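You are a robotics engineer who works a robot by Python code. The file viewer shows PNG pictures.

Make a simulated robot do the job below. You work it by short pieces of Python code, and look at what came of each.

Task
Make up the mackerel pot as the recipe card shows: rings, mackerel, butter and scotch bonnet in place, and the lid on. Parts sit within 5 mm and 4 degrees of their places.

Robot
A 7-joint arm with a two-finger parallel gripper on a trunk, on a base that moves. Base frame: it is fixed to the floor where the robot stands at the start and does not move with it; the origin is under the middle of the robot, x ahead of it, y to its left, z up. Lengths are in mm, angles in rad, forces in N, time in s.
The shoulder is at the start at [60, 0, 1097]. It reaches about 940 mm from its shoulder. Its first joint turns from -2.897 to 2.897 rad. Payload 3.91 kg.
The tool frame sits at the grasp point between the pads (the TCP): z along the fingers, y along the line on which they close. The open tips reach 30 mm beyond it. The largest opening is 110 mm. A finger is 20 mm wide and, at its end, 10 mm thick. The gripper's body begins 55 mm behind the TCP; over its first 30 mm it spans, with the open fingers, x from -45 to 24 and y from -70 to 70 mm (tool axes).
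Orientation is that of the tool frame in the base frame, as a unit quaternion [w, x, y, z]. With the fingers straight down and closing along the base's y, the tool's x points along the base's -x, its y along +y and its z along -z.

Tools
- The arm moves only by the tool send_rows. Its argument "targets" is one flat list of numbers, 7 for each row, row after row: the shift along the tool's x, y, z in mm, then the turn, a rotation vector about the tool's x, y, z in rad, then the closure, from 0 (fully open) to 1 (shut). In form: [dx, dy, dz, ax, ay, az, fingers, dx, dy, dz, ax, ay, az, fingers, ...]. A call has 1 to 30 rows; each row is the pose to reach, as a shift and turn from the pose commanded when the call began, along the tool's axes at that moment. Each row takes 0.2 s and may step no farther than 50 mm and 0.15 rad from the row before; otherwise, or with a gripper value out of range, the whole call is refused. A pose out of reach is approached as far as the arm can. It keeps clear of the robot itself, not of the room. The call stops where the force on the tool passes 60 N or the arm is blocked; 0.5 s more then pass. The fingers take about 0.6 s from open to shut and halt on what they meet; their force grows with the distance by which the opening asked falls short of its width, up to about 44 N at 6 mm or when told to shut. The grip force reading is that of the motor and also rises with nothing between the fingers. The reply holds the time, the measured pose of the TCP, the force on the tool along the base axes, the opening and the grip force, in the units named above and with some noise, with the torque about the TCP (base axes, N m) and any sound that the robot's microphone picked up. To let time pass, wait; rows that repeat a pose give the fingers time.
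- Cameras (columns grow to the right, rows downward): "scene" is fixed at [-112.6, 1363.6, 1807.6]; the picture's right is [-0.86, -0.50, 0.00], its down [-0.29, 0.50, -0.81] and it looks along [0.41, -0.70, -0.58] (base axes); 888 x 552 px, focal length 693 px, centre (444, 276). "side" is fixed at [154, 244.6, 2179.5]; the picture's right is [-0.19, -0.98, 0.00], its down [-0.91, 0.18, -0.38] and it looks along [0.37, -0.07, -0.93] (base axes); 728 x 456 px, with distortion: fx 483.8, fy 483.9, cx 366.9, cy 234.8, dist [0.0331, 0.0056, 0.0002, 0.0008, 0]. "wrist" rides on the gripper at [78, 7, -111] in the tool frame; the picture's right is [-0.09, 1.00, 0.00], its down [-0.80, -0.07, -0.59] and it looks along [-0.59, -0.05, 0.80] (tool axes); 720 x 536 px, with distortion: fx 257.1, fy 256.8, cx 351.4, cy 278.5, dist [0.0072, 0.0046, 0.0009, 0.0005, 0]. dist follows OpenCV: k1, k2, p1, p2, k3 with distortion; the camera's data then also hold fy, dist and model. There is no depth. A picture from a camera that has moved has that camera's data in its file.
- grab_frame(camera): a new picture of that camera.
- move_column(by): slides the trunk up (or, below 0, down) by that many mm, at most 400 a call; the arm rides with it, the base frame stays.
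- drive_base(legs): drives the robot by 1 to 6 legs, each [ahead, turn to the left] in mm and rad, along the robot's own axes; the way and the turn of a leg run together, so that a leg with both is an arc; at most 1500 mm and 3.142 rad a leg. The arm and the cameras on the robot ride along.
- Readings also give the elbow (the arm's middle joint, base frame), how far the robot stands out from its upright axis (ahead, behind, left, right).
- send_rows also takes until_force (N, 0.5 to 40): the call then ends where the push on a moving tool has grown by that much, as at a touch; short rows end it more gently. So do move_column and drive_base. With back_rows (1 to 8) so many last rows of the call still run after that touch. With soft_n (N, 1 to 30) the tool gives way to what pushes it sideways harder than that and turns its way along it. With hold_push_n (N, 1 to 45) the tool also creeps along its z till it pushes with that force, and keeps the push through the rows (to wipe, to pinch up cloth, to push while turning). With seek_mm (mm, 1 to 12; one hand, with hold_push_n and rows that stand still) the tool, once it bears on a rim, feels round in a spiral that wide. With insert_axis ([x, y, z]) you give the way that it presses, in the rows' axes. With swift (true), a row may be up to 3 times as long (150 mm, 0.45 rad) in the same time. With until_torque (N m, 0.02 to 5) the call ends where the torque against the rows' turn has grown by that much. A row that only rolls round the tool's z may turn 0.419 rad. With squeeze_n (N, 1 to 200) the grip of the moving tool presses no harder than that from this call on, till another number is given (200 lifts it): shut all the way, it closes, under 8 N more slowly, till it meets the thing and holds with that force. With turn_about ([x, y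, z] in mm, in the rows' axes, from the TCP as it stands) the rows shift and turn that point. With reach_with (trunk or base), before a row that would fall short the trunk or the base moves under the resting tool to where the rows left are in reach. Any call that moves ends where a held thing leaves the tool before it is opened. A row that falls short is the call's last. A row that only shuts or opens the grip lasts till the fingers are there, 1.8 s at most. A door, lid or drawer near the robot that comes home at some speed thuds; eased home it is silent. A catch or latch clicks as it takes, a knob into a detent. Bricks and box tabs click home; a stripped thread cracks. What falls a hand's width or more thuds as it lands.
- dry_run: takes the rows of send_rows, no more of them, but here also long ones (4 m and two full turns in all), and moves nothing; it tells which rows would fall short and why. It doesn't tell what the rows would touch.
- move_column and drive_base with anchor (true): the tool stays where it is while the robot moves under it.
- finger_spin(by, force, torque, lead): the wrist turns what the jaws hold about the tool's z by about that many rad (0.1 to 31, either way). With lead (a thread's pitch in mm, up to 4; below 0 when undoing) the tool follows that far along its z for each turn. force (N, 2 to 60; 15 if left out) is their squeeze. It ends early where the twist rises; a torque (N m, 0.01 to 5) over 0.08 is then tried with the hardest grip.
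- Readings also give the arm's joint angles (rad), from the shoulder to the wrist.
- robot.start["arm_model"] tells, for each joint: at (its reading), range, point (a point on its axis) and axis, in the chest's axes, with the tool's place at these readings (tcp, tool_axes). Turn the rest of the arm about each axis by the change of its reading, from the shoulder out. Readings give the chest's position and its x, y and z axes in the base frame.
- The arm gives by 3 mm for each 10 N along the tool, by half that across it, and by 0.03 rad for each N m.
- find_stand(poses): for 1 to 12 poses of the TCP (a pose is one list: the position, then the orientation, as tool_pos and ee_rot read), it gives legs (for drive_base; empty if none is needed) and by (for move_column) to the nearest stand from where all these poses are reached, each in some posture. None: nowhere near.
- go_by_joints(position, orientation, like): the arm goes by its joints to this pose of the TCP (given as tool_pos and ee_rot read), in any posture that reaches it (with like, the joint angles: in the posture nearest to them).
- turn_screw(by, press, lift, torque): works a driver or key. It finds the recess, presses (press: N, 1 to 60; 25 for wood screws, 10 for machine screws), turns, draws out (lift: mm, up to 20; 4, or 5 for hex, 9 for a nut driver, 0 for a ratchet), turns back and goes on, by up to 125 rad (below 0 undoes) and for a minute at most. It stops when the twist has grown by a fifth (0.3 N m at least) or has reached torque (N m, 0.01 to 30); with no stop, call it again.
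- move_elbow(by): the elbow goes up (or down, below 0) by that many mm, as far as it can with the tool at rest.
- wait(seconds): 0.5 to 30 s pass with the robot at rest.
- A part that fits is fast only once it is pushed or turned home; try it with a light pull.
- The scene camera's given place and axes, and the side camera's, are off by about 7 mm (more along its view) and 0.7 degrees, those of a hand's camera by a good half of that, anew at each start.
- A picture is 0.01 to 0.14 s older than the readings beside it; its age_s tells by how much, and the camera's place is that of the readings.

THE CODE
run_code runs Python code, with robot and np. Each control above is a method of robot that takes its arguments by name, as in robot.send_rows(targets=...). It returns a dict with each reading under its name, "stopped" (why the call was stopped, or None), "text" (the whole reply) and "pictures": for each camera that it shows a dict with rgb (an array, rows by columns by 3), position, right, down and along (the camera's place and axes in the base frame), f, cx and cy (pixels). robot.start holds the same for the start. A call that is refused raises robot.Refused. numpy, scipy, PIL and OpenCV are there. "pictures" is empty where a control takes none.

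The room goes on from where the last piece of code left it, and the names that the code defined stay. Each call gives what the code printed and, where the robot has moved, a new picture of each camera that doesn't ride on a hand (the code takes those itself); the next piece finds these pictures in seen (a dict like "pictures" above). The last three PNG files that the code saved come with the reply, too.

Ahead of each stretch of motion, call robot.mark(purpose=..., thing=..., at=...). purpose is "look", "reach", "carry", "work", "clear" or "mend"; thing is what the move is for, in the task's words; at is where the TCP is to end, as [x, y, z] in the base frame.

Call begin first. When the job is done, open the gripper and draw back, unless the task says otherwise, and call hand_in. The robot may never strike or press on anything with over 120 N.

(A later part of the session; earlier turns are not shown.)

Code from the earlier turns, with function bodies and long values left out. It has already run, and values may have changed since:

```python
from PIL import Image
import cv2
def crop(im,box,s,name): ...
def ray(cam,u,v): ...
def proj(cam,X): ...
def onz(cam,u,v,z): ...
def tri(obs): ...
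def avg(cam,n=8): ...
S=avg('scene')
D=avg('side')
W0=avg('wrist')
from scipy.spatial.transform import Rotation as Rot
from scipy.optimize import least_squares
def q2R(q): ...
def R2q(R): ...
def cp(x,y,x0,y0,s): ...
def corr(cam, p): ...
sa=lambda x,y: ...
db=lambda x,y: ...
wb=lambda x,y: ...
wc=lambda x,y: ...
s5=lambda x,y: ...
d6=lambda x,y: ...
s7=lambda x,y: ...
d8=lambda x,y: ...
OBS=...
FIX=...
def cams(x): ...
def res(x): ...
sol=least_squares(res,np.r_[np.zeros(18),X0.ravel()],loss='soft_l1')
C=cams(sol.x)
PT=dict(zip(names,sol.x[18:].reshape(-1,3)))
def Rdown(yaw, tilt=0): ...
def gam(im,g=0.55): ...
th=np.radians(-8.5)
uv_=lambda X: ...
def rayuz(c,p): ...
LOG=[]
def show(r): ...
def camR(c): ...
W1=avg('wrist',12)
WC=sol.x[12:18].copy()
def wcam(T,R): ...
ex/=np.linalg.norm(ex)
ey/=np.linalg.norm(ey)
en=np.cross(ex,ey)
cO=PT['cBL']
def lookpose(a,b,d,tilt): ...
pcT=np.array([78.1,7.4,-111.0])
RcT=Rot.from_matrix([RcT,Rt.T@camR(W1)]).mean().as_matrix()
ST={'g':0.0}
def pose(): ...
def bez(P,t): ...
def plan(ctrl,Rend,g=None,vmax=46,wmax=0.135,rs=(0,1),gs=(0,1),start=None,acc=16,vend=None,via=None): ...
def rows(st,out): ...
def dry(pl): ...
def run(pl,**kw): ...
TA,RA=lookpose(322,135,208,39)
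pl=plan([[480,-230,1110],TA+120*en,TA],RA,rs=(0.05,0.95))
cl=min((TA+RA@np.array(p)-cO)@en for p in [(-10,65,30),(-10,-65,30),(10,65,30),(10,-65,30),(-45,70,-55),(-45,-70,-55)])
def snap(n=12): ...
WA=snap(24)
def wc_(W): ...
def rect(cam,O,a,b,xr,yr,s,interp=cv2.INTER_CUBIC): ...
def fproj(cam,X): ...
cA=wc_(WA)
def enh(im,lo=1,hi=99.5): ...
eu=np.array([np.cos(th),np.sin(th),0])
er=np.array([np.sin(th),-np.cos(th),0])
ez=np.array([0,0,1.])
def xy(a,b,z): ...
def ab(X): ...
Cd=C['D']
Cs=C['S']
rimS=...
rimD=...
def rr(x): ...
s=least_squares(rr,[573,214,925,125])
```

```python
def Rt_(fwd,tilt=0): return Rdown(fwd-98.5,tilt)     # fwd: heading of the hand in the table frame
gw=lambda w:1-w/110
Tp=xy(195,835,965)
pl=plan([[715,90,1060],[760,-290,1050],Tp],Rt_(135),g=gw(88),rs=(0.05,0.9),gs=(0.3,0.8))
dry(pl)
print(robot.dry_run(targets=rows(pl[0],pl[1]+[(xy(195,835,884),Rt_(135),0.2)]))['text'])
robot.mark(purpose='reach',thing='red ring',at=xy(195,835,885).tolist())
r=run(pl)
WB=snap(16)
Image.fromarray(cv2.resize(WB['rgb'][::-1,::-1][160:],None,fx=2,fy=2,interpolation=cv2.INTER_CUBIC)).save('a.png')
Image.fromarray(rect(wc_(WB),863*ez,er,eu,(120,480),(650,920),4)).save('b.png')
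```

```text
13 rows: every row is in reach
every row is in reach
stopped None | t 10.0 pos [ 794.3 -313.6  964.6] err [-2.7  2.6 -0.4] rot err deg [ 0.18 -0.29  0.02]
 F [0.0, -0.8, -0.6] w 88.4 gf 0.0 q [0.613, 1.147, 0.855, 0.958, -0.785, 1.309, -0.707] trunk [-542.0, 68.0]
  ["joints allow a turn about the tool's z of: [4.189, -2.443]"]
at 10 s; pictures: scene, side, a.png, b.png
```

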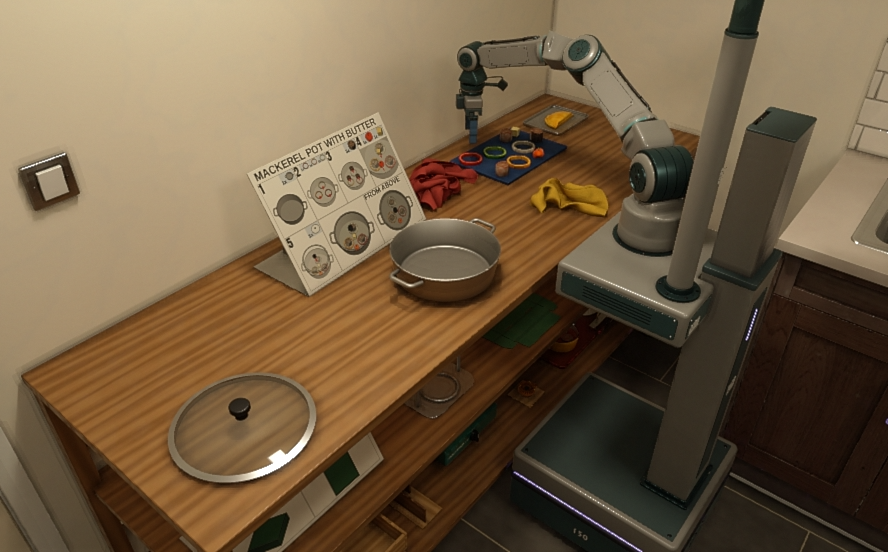

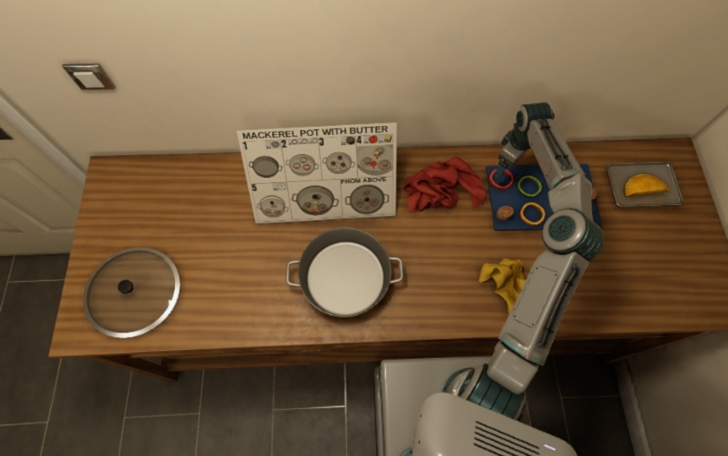

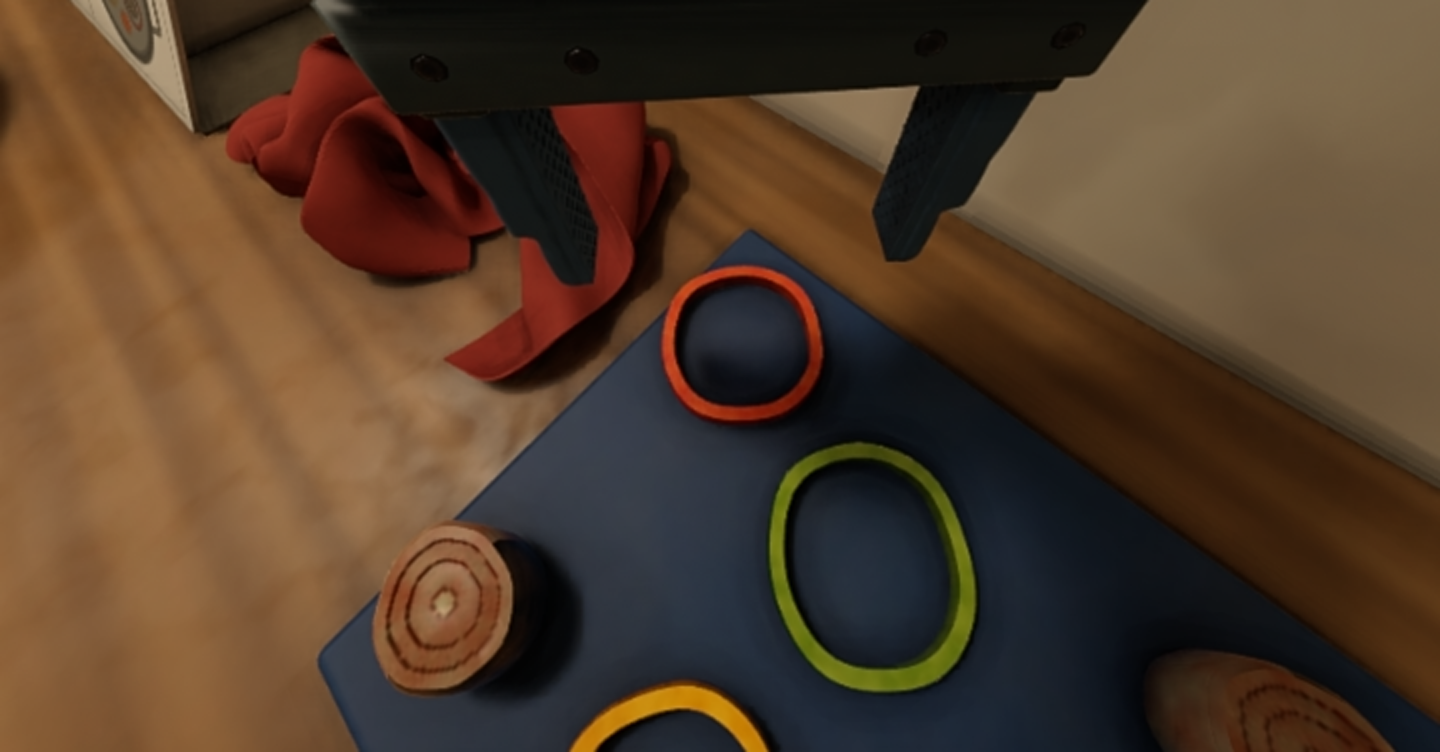

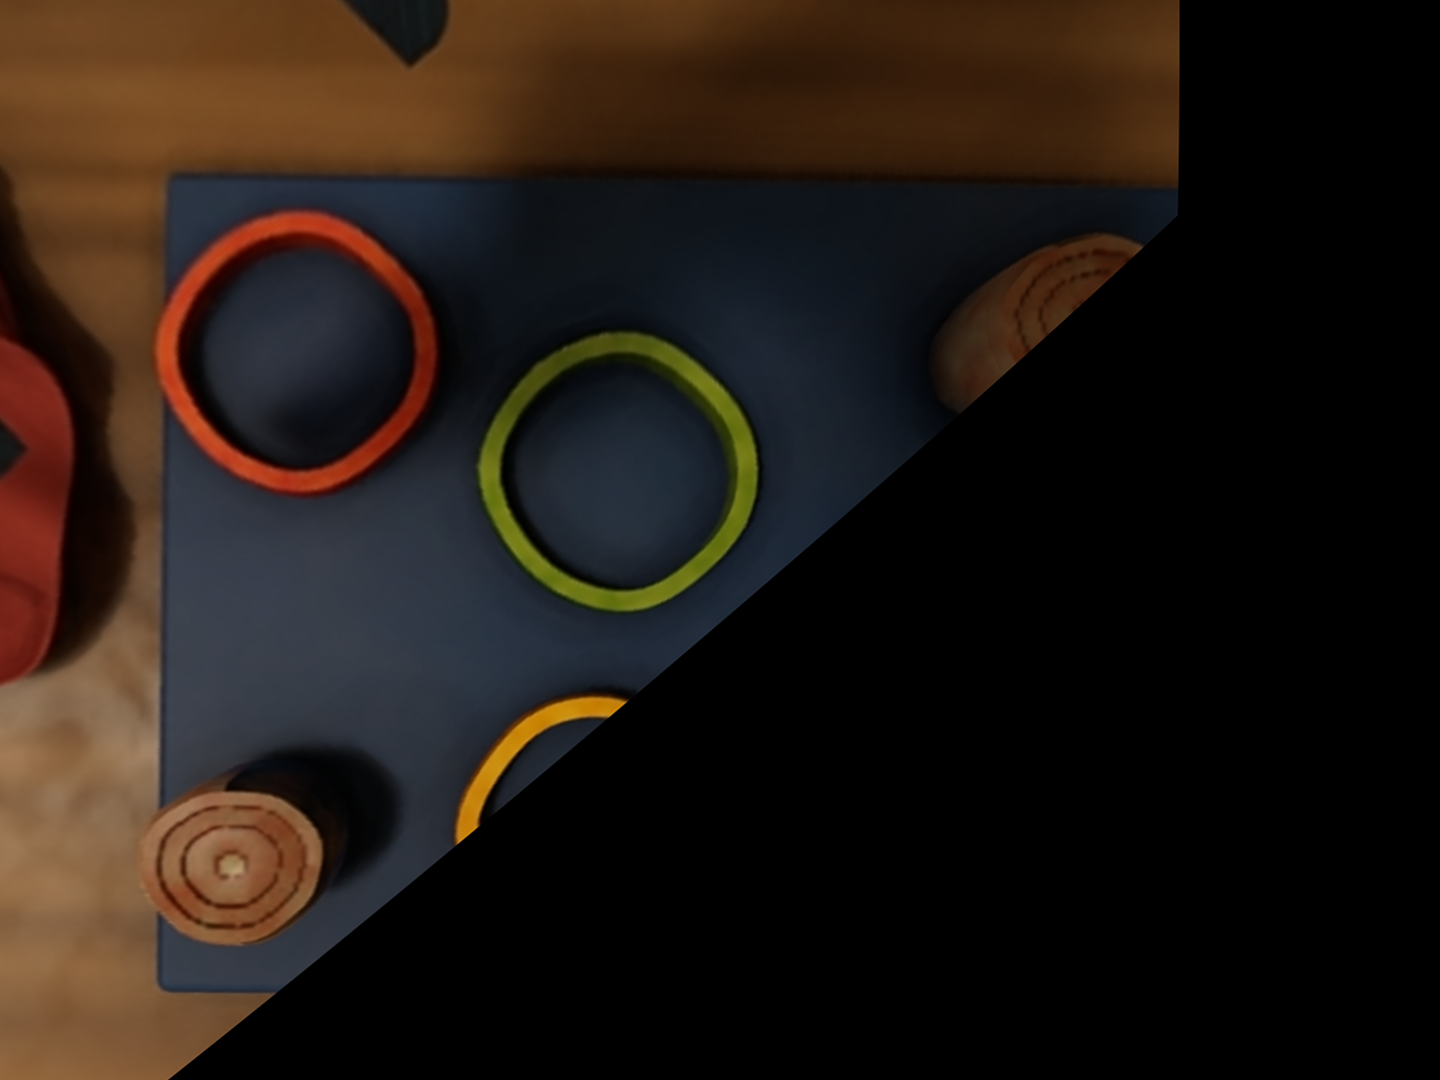

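```python
SB=avg('scene');DB=avg('side')
crop(SB['rgb'],(440,90,580,190),8,'a.png')
crop(WB['rgb'],(240,200,480,330),6,'b.png')
crop(WA['rgb'],(220,200,500,330),5,'c.png')
T,R=WB['T'],WB['R']
for p in [(10,44.2,30),(-10,44.2,30),(10,-44.2,30),(-10,-44.2,30),(10,54.2,30),(-10,54.2,30)]:
    X=T+R@np.array(p);print(p,(fproj(wc_(WB),X)[0]-[240,200]+.5)*6-.5,(fproj(Cs,X)[0]-[440,90]+.5)*8-.5)
```

```text
(10, 44.2, 30) [1095.91  192.21] [297.37 425.18]
(-10, 44.2, 30) [1081.04  362.26] [242.77 427.58]
(10, -44.2, 30) [220.04 259.75] [264.15 324.27]
(-10, -44.2, 30) [266.95 420.73] [211.38 326.52]
(10, 54.2, 30) [1198.32  184.29] [301.28 437.04]
(-10, 54.2, 30) [1175.99  355.47] [246.46 439.47]
at 10 s; pictures: a.png, b.png, c.png
```

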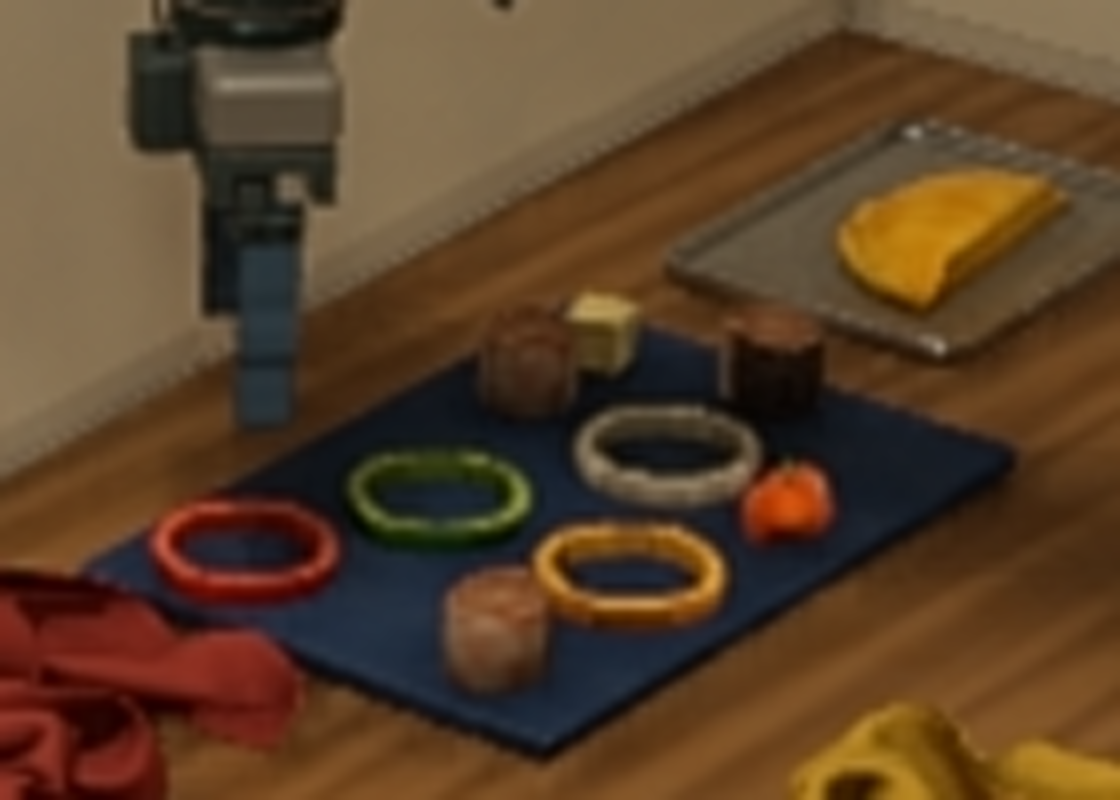

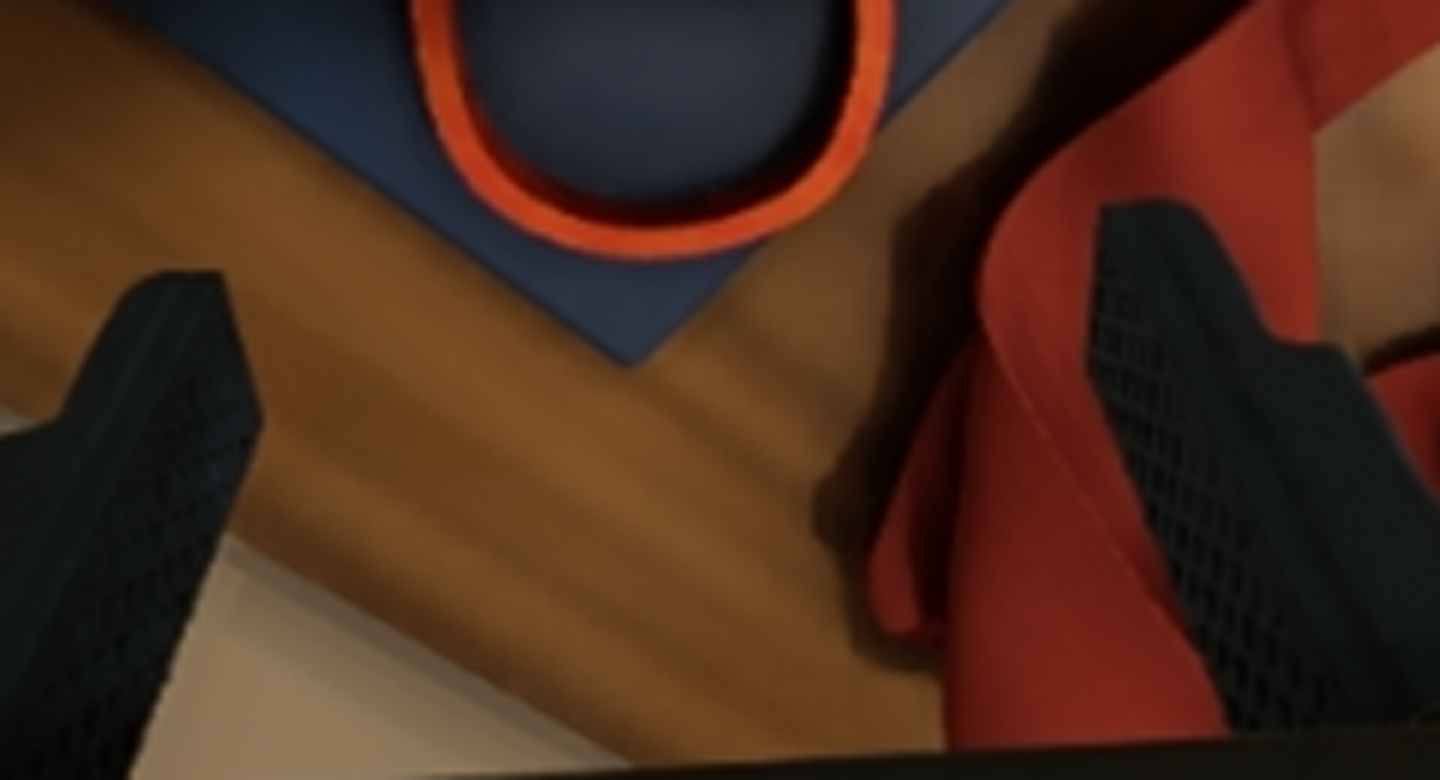

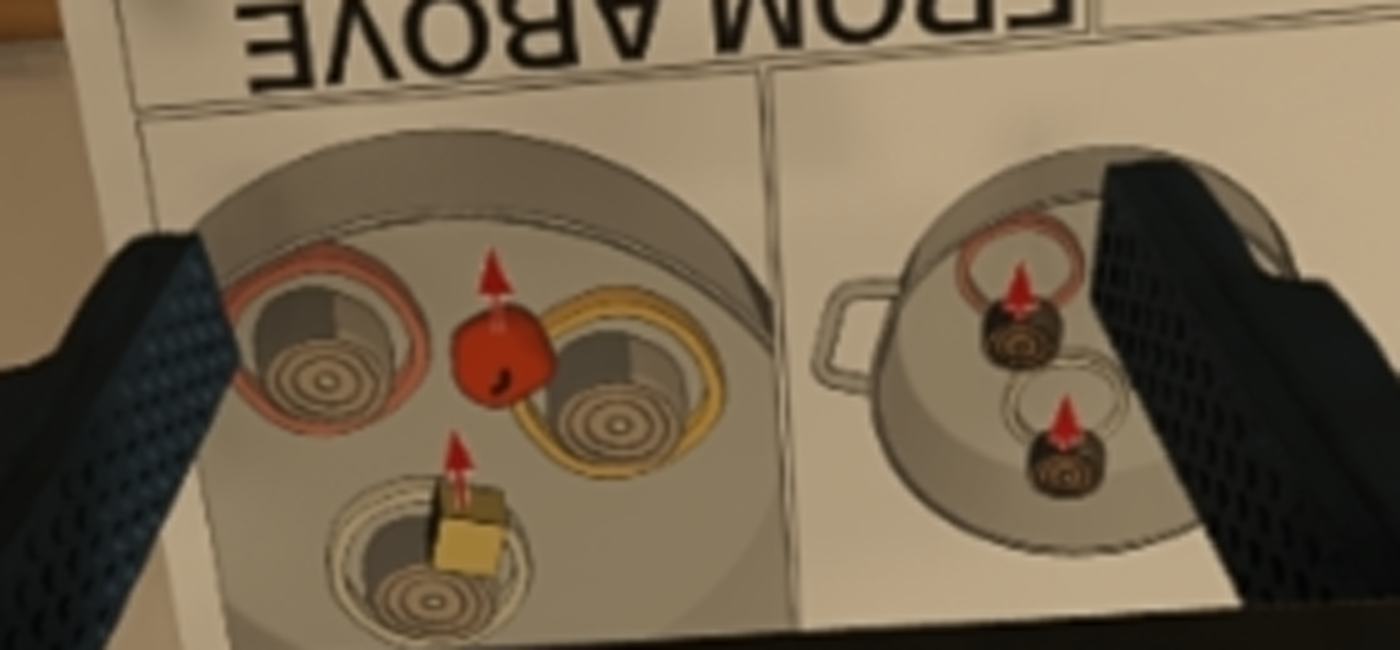

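```python
FR={'W0':dict(W0,T=W0['position']-camR(W0)@RcT.T@pcT,R=camR(W0)@RcT.T),'WA':WA,'WB':WB}
def unrect(cam,O,a,b,xr,yr,s,x,y): return tuple(fproj(cam,np.array(O)+(xr[0]+x/s)*a+(yr[1]-y/s)*b)[0])
cB=wc_(WB);cA=wc_(WA)
ub=lambda x,y:unrect(cB,863*ez,er,eu,(120,480),(650,920),4,x,y)
ua=lambda x,y:unrect(cA,cO,ex,ey,(265,425),(-5,140),8,x,y)
ua2=lambda x,y:unrect(cA,cO,ex,ey,(115,275),(5,135),8,x,y)
fl=lambda x,y:(719-((x+.5)/2-.5),535-160-((y+.5)/2-.5))
s8=lambda x,y:cp(x,y,440,90,8)
OBS['cKnob']['WA']=ua(600,633);OBS['cBon']['WA']=ua(601,868);OBS['cBR']['WA']=ua(1271,1136);OBS['cBR']['WB']=fl(194,130)
OBS['cKnob2']={'WA':ua2(594,437),'S':s5(554,637),'D':d6(513,490)}
OBS['red']['WB']=ub(297,351);OBS['m1']['WB']=ub(231,865);OBS['brdNL']['WB']=ub(159,992)
OBS['green']={'WB':ub(619,471),'S':s7(385,358),'D':d8(439,287)}
OBS['brdFL']={'WB':ub(168,174),'D':d8(90,130),'S':s8(85,567)}
TIP=[] # (u,v, sign x, y)
w6=lambda x,y:cp(x,y,240,200,6);w5=lambda x,y:cp(x,y,220,200,5)
TIP+=[(w6(1101,205),1,44.2),(w6(1087,368),-1,44.2),(w6(221,270),1,-44.2),(w6(263,417),-1,-44.2)]
TIP+=[(w5(1108,165),1,55),(w5(1092,295),-1,55),(w5(199,232),1,-55),(w5(239,357),-1,-55)]
FIX=[f for f in FIX if f[0]!='W0']+[('S',WB['T']+WB['R']@np.array([0,54.2,30]),s8(265,429)),('S',WB['T']+WB['R']@np.array([-10,-44.2,30]),s8(203,316))]
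def nomcam(T,R):
    c={k:W0[k] for k in ['f','fy','cx','cy','dist']}
    c['position']=np.array(T)+R@pcT; c['right'],c['down'],c['along']=(R@RcT).T;return c
def bundle(verbose=True):
    global WC,C,PT,Cs,Cd,sol
    CAM={'S':S,'D':D,'T':nomcam(np.zeros(3),np.eye(3))};CAM.update({k:nomcam(W['T'],W['R']) for k,W in FR.items()})
    names=list(OBS)
    cams=lambda x:{c:corr(CAM[c],x[0:6] if c=='S' else x[6:12] if c=='D' else x[12:18]) for c in CAM}
    x0=np.r_[sol.x[:18],9.3,30]
    C0=cams(x0);X0=np.array([tri([(C0[c],*uv) for c,uv in OBS[n].items()])[0] for n in names])
    def res(x):
        C=cams(x);X=x[20:].reshape(-1,3);r=[]
        for n,Xi in zip(names,X):
            for c,uv in OBS[n].items(): r+=list((fproj(C[c],Xi)[0]-uv)/(0.4 if c in 'SD' else 0.6))
        for c,Xi,uv in FIX: r+=list((fproj(C[c],Xi)[0]-uv)/0.6)
        for uv,sx,y in TIP: r+=list((fproj(C['T'],np.array([sx*x[18],y,x[19]]))[0]-uv)/0.5)
        r+=list(x[:18]/np.array([5,5,8,.5,.5,.5]*2+[3,3,4,.3,.3,.3]));r+=[(x[18]-9.5)/1,(x[19]-30)/0.5]
        return np.array(r)
    sol=least_squares(res,np.r_[x0,X0.ravel()],loss='soft_l1')
    C=cams(sol.x);PT=dict(zip(names,sol.x[20:].reshape(-1,3)));WC=sol.x[12:18].copy();Cs,Cd=C['S'],C['D']
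    cov=np.linalg.inv(sol.jac.T@sol.jac);sd=np.sqrt(np.diag(cov))
    print(sol.x[:18].reshape(3,6),sol.x[18:20],sol.cost,'sd',sd[12:18])
    if verbose:
        for i,n in enumerate(names): print(n,ab(PT[n]).round(1),'sd',sd[20+3*i:23+3*i].round(1),{c:(fproj(C[c],PT[n])[0]-uv).round(1).tolist() for c,uv in OBS[n].items()})
        print([(fproj(C[c],Xi)[0]-uv).round(1).tolist() for c,Xi,uv in FIX])
        print([(fproj(C['T'],np.array([sx*sol.x[18],y,sol.x[19]]))[0]-uv).round(1).tolist() for uv,sx,y in TIP])
bundle()
```

```text
[[-3.95  0.37 13.66 -0.51 -0.36 -0.22]
 [ 2.49 -0.18  4.1   0.05  0.45 -0.46]
 [ 0.43 -3.67 -0.48  0.28 -0.01 -0.19]] [ 9.23 29.71] 24.703013351868222 sd [0.49 0.67 0.54 0.19 0.15 0.11]
hRn [-140.   506.8  906.2] sd [1.  1.  1.4] {'S': [0.1, -0.1], 'D': [-0.2, 0.0], 'W0': [-0.1, 0.1]}
hRf [-139.3  563.1  905.9] sd [1.5 1.1 1.4] {'S': [-0.5, 0.0], 'D': [0.4, 0.6], 'W0': [0.0, 0.2]}
hLn [-447.2  506.2  908. ] sd [1.5 1.4 2.1] {'S': [-0.1, -0.0], 'D': [0.0, 0.1]}
hLf [-447.7  560.9  910.1] sd [1.8 1.5 2.2] {'S': [-0.3, -0.1], 'D': [0.2, 0.4]}
cKnob [-222.3  756.4  900.1] sd [1.3 0.6 1.5] {'S': [0.0, 0.2], 'D': [0.4, -0.2], 'W0': [0.2, 0.1], 'WA': [0.1, -0.0]}
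cBon [-221.9  741.5  875.1] sd [1.2 0.6 1.6] {'S': [0.0, 0.1], 'D': [0.3, -0.3], 'W0': [0.3, -0.1], 'WA': [0.0, -0.0]}
cTL [-560.9  864.8 1105.9] sd [2.8 1.5 2.2] {'S': [0.3, 0.2], 'D': [-0.2, -0.5]}
cTR [-141.8  876.3 1105.3] sd [1.9 1.6 1.9] {'S': [-0.2, -0.1], 'D': [0.1, 0.2]}
cBL [-557.8  714.3  845.6] sd [2.  1.5 2.4] {'S': [0.1, 0.1], 'D': [-0.1, -0.2]}
cBR [-138.4  726.2  846.9] sd [0.6 0.7 0.9] {'S': [0.1, -0.4], 'D': [-0.5, -0.3], 'WA': [-0.1, -0.3], 'WB': [-0.3, 0.4]}
cloth [171.6 364.8 852.4] sd [1.3 1.  2.2] {'S': [-0.7, -1.0], 'D': [-0.2, 0.3], 'W0': [-0.2, -0.5]}
butter [433.5 834.3 874.1] sd [1.9 2.8 2.7] {'S': [0.0, 0.0], 'D': [-0.0, -0.0]}
m1 [185.1 710.5 884.2] sd [0.5 0.6 1.1] {'S': [0.2, -0.0], 'D': [-0.4, -0.2], 'WB': [-0.0, -0.1]}
m2 [382.6 835.2 882.8] sd [1.8 2.6 2.6] {'S': [-0.0, -0.0], 'D': [0.0, 0.0]}
m3 [444.9 760.7 883.9] sd [1.7 2.7 2.6] {'S': [0.1, 0.0], 'D': [-0.1, -0.1]}
brdNL [155.4 666.9 850.8] sd [0.7 0.6 1.1] {'S': [-0.2, -0.0], 'D': [0.3, 0.2], 'WB': [0.0, 0.1]}
brdNR [470.3 661.8 851.9] sd [1.8 2.9 2.7] {'S': [0.3, 0.1], 'D': [-0.1, -0.3]}
red [195.2 832.  863.3] sd [0.7 0.5 1.5] {'S': [0.3, -0.0], 'D': [-0.3, -0.1], 'WB': [-0.1, 0.0]}
yel [272.2 710.9 862. ] sd [1.5 2.2 2.3] {'S': [-0.0, -0.0], 'D': [0.0, 0.0]}
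whi [367.7 757.8 861.3] sd [1.7 2.5 2.5] {'S': [-0.1, -0.0], 'D': [0.0, 0.1]}
tabFL [-1084.    965.7   839.1] sd [3.8 2.1 3.5] {'S': [-0.2, -0.1], 'D': [0.2, 0.5]}
knob [-889.8  519.3  895. ] sd [2.1 1.7 2.6] {'S': [0.1, 0.0], 'D': [-0.1, -0.1]}
cKnob2 [-372.7  761.4  918.6] sd [1.3 0.8 1.1] {'WA': [0.1, 0.1], 'S': [0.2, 0.3], 'D': [0.1, -0.1]}
green [275.2 801.8 864.3] sd [0.6 0.6 1.8] {'WB': [-0.1, -0.2], 'S': [-0.3, -0.1], 'D': [-0.6, -0.1]}
brdFL [158.4 882.1 851.2] sd [1.  0.7 1.5] {'WB': [0.1, 0.0], 'D': [0.3, 0.2], 'S': [-0.3, 0.0]}
[[0.1, -0.1], [0.2, 0.1], [0.4, 0.2], [0.4, 0.3], [0.3, 0.4]]
[[-0.3, -0.1], [-0.2, -0.9], [0.2, 0.3], [0.4, 0.7], [0.1, -0.3], [-0.2, 0.2], [-0.1, 0.2], [0.3, -0.1]]
at 10 s; pictures: none, as the robot has not moved
```

```python
def view(W,name='a.png'): Image.fromarray(cv2.resize(W['rgb'][::-1,::-1][160:],None,fx=2,fy=2,interpolation=cv2.INTER_CUBIC)).save(name)
def grip(g,n=1,**kw):
    r=robot.send_rows(targets=[0,0,0,0,0,0,g]*n,**kw);ST['g']=g;LOG.append(r);T,R=pose()
    print('grip: w',r['gripper_width'],'gf',r['gripper_force'],'F',r['contact_force'],'pos',ab(T).round(1),'stopped',r['stopped'],'t',r['time']);return r
Tg=xy(195,832,885)
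r=run(plan([Tg+[0,0,35],Tg],Rt_(134.5),acc=12))
T,R=pose();print(ab(T))
assert np.linalg.norm(T-Tg)<3
r=grip(1,squeeze_n=12)
WC1=snap(12);view(WC1)
```

```text
stopped None | t 11.4 pos [ 796.2 -317.4  885. ] err [ 2.2 -1.6 -0. ] rot err deg [-0.11  0.12 -0.2 ]
 F [-0.3, 0.8, -0.4] w 88.4 gf 0.0 q [0.6, 1.258, 0.819, 0.958, -0.838, 1.21, -0.682] trunk [-542.0, 68.0]
  ["joints allow a turn about the tool's z of: [4.363, -2.443]"]
[196.25 834.41 884.98]
grip: w 66.0 gf 8.7 F [-0.4, 0.0, 0.0] pos [196.  834.2 885.1] stopped None t 13.5
at 14 s; pictures: scene, side, a.png
```

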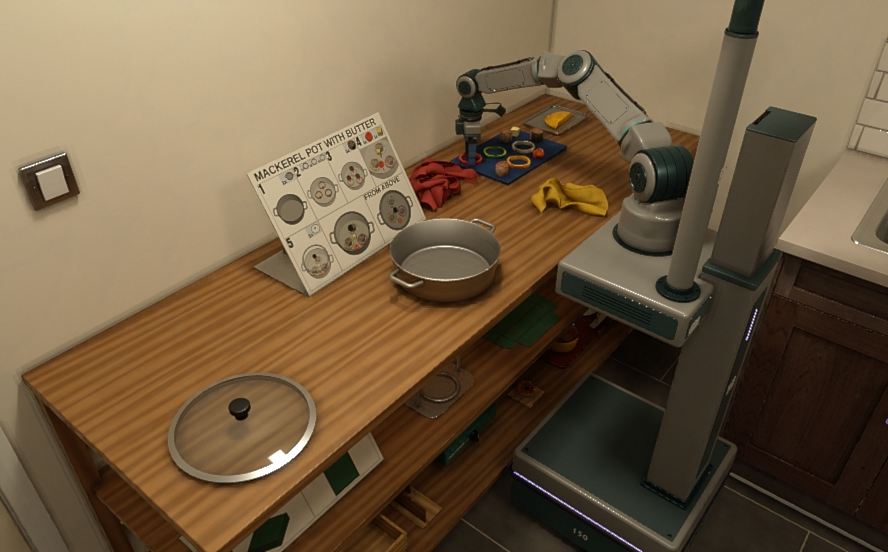

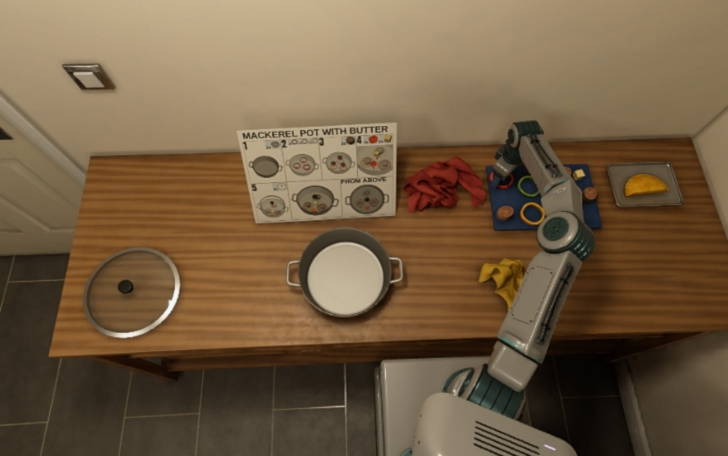

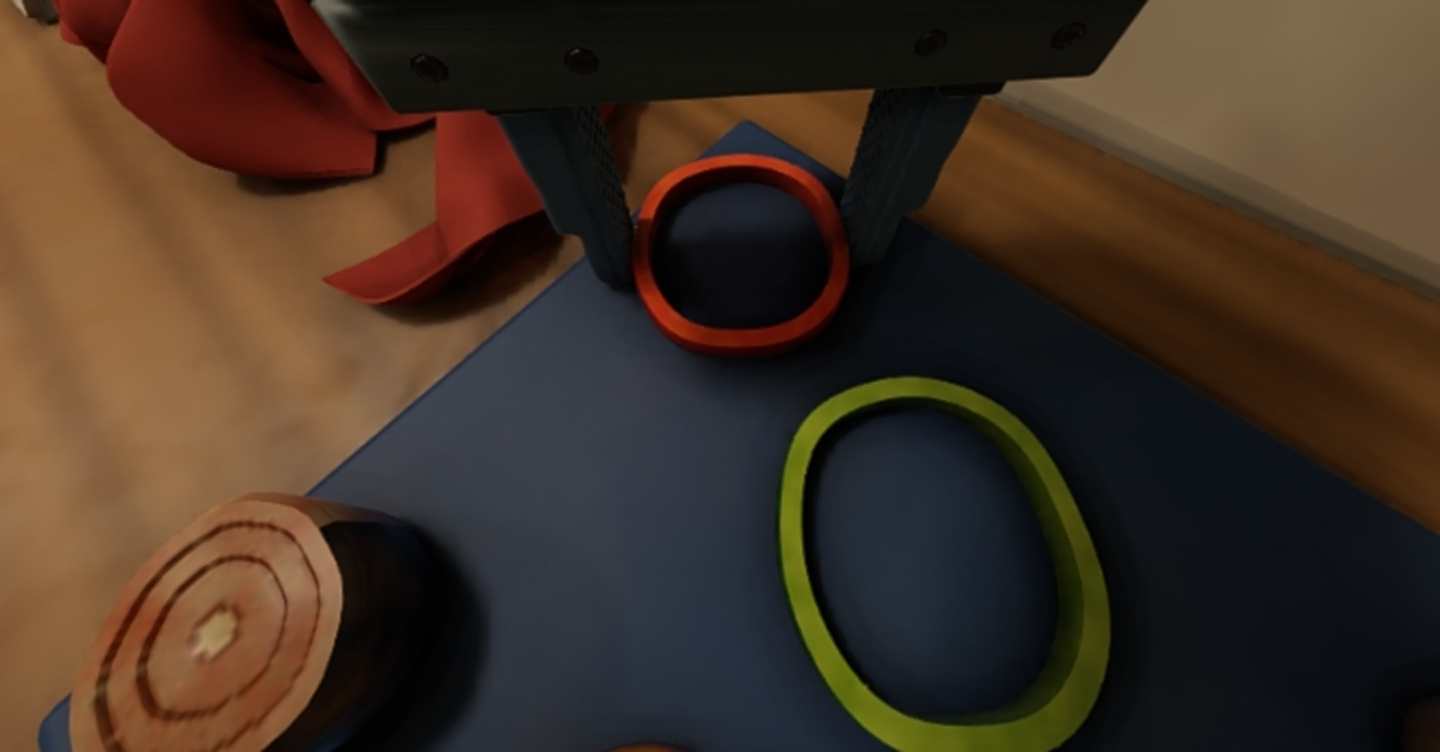

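```python
def H(T,R): M=np.eye(4);M[:3,:3]=R;M[:3,3]=T;return M
R1=camR(W1)@RcT.T;M0=H(W1['position']-R1@pcT,R1)
Cm=M0.copy();Mp=M0
for tgt,W in [(H(TA,RA),WA),(H(Tp,Rt_(135)),WB),(H(Tg,Rt_(134.5)),WC1)]:
    Cm=Cm@np.linalg.inv(Mp)@tgt;Mp=H(W['T'],W['R'])
    print('meas-cmd',(Mp-Cm)[:3,3],np.degrees(Rot.from_matrix(Mp[:3,:3]@Cm[:3,:3].T).as_rotvec()))
for r_ in LOG[-4:]: print(r_['tool_pos'],r_['ee_rot'])
print(WA['T'],WB['T'],WC1['T'])
FR['WC1']=WC1
c=wc_(WC1)
Image.fromarray(gam(rect(c,863.5*ez,er,eu,(130,330),(700,900),6),0.7)).save('a.png')
Image.fromarray(gam(rect(wc_(WB),863.5*ez,er,eu,(130,330),(700,900),6),0.7)).save('b.png')
```

```text
meas-cmd [ 1.83 -2.12 -0.79] [-0.06  0.22 -0.03]
meas-cmd [-1.33  0.44 -0.87] [ 0.12 -0.08 -0.01]
meas-cmd [ 0.82 -0.68 -0.73] [ 0.02  0.08 -0.24]
[770.2, 118.1, 1030.2] [0.331, 0.058, 0.942, -0.02]
[794.7, -315.6, 963.5] [0.004, -0.311, 0.95, 0.002]
[796.2, -317.5, 886.7] [-0.001, -0.308, 0.951, 0.0]
[796.1, -317.2, 886.8] [-0.001, -0.308, 0.951, 0.0]
[ 770.42  117.13 1030.73] [ 794.34 -313.63  964.57] [ 796.08 -317.12  885.15]
at 14 s; pictures: a.png, b.png
```

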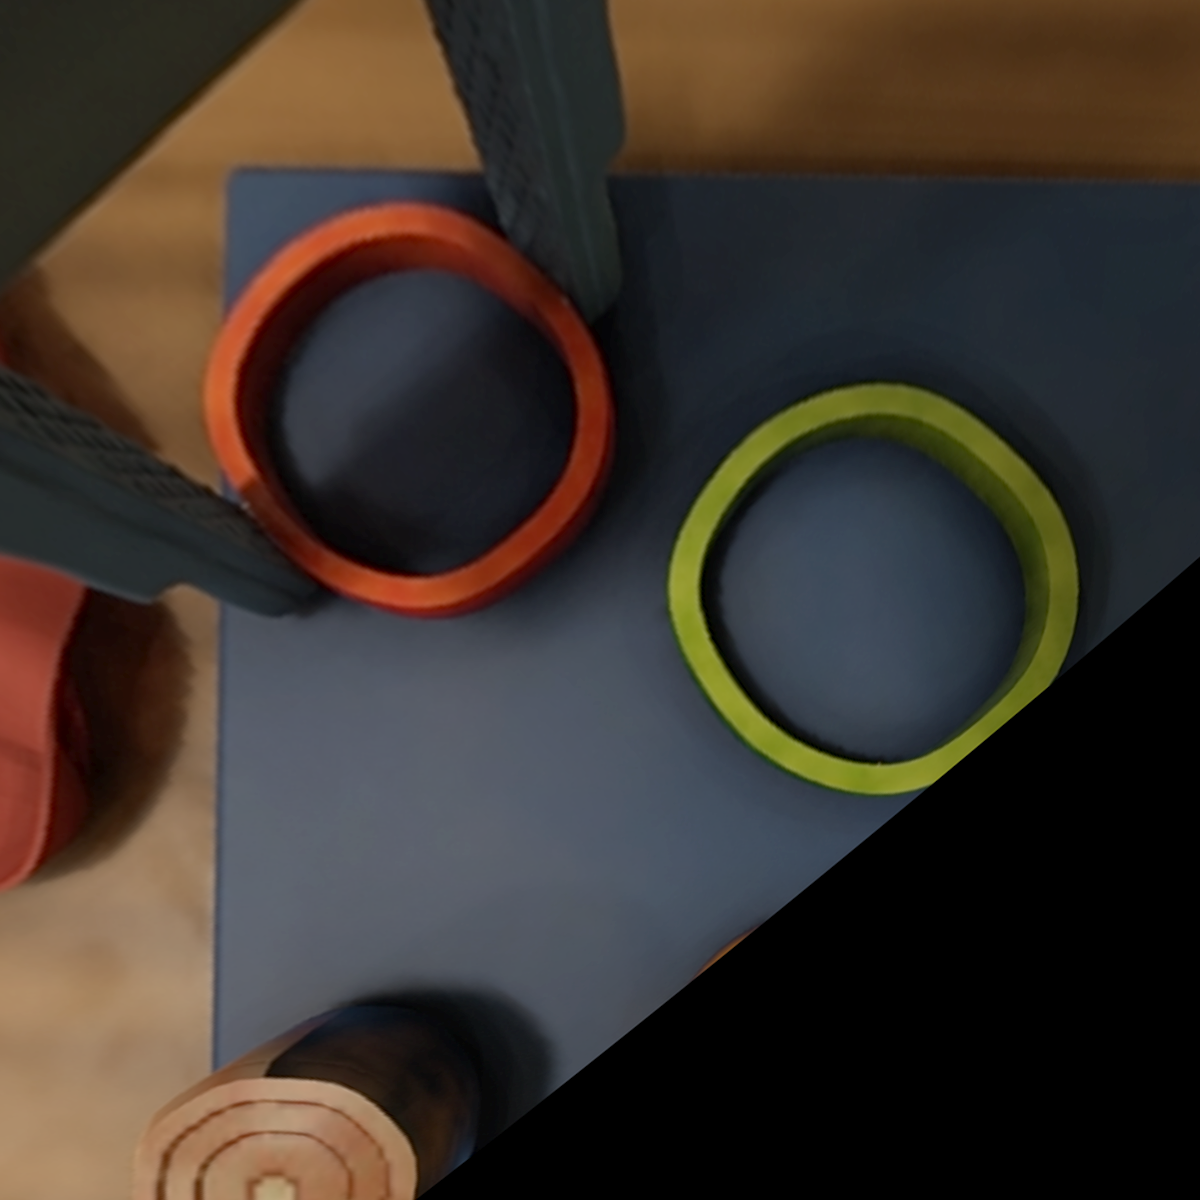

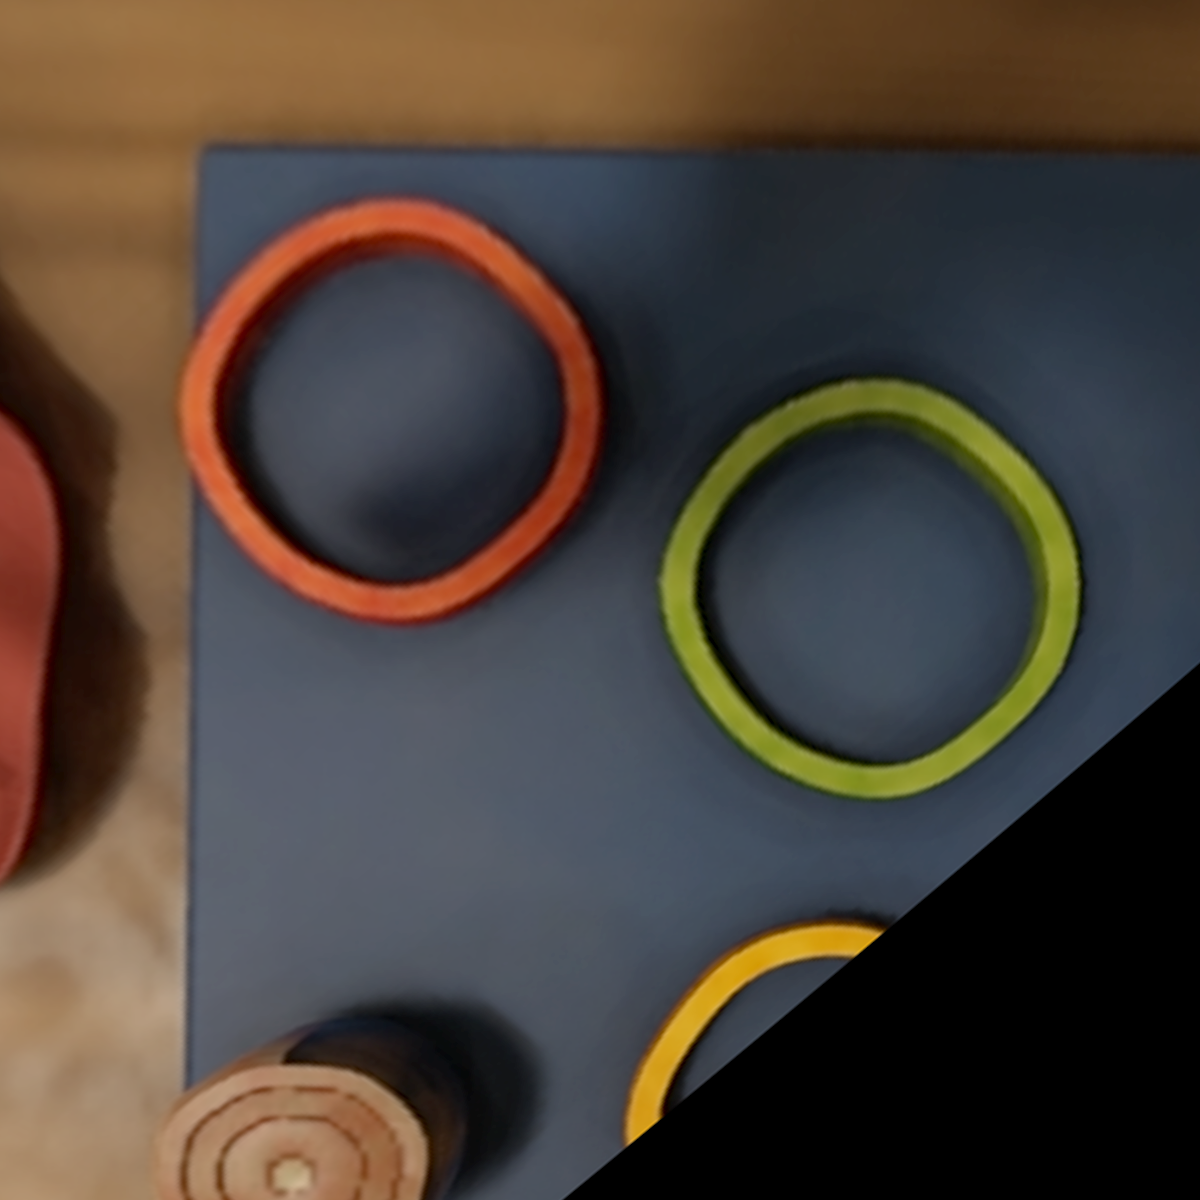

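```python
ST['cmd']=(Cm[:3,3]+[0,0,-0.6],Cm[:3,:3])
def best():
    T,R=pose();return (T+np.array(LOG[-1]['tool_pos']))/2,R
def snap(n=12):
    c=avg('wrist',n);c['Tc'],c['R']=pose();c['Tr']=np.array(LOG[-1]['tool_pos']);c['Tcmd']=ST['cmd'][0].copy();c['T']=(c['Tc']+c['Tr'])/2;c['w']=LOG[-1]['gripper_width'];return c
def P(ctrl,Rend,**kw): return plan(ctrl,Rend,start=ST['cmd'],**kw)
def run(pl,**kw):
    r=robot.send_rows(targets=rows(*pl),**kw);LOG.append(r)
    T,R=pose();Tb=best()[0]
    ST['g']=pl[1][-1][2]
    ST['cmd']=(Tb,R) if r['stopped'] else (pl[1][-1][0],pl[1][-1][1])
    print('stopped',r['stopped'],'| t',r['time'],'ab',ab(Tb).round(1),'err cam',ab(T-pl[1][-1][0]).round(1),'err read',ab(np.array(r['tool_pos'])-pl[1][-1][0]).round(1),'rot',np.degrees(Rot.from_matrix(R@pl[1][-1][1].T).as_rotvec()).round(2))
    print(' F',r['contact_force'],'w',r['gripper_width'],'gf',r['gripper_force'],'q',r['joint angles'],'trunk',r['trunk travel left (down, up)'])
    extra=[l for l in r['text'].split('\n') if not any(l.startswith(k) for k in ['time','tool_pos','ee_rot','contact_force','moment','gripper_','joint angles','elbow','trunk travel','robot x','stands out','chest'])]
    if extra: print(' ',extra)
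    return r
WB['T']=(WB['T']+np.array(LOG[-3]['tool_pos']))/2;WC1['T']=(WC1['T']+np.array(LOG[-1]['tool_pos']))/2;WA['T']=(WA['T']+np.array(LOG[-4]['tool_pos']))/2
pot=np.array([-293.5,534.3])
Th=xy(pot[0]+48.8,pot[1]-28.2,985)
T=ST['cmd'][0]
pl=P([T+[0,0,130],xy(100,700,1020),xy(-180,530,1020),Th],Rt_(134.5))
dry(pl);print([ab(o[0]).round().tolist() for o in pl[1]])
robot.mark(purpose='carry',thing='red ring',at=xy(pot[0]+48.8,pot[1]-28.2,882).tolist())
r=run(pl)
WD=snap(16);view(WD)
Image.fromarray(rect(wc_(WD),916*ez,er,eu,(pot[0]-180,pot[0]+180),(pot[1]-150,pot[1]+150),4)).save('b.png')
```

```text
16 rows: every row is in reach
[[195.0, 833.0, 901.0], [189.0, 826.0, 930.0], [171.0, 805.0, 962.0], [144.0, 778.0, 983.0], [113.0, 749.0, 995.0], [79.0, 720.0, 1003.0], [46.0, 693.0, 1007.0], [11.0, 666.0, 1010.0], [-25.0, 640.0, 1011.0], [-60.0, 615.0, 1011.0], [-97.0, 590.0, 1010.0], [-134.0, 567.0, 1007.0], [-172.0, 544.0, 1003.0], [-207.0, 524.0, 997.0], [-232.0, 511.0, 990.0], [-245.0, 506.0, 985.0]]
stopped None | t 17.2 ab [-243.8  506.9  983.8] err cam [ 0.8  1.4 -1. ] err read [ 1.   0.1 -1.3] rot [-0.1   0.23 -0.28]
 F [0.4, 0.8, -0.3] w 66.0 gf 8.7 q [0.148, 0.576, 1.007, 2.107, -0.674, 0.827, 0.501] trunk [-542.0, 68.0]
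  ["joints allow a turn about the tool's z of: [4.189, -4.014]"]
at 17 s; pictures: scene, side, a.png, b.png
```

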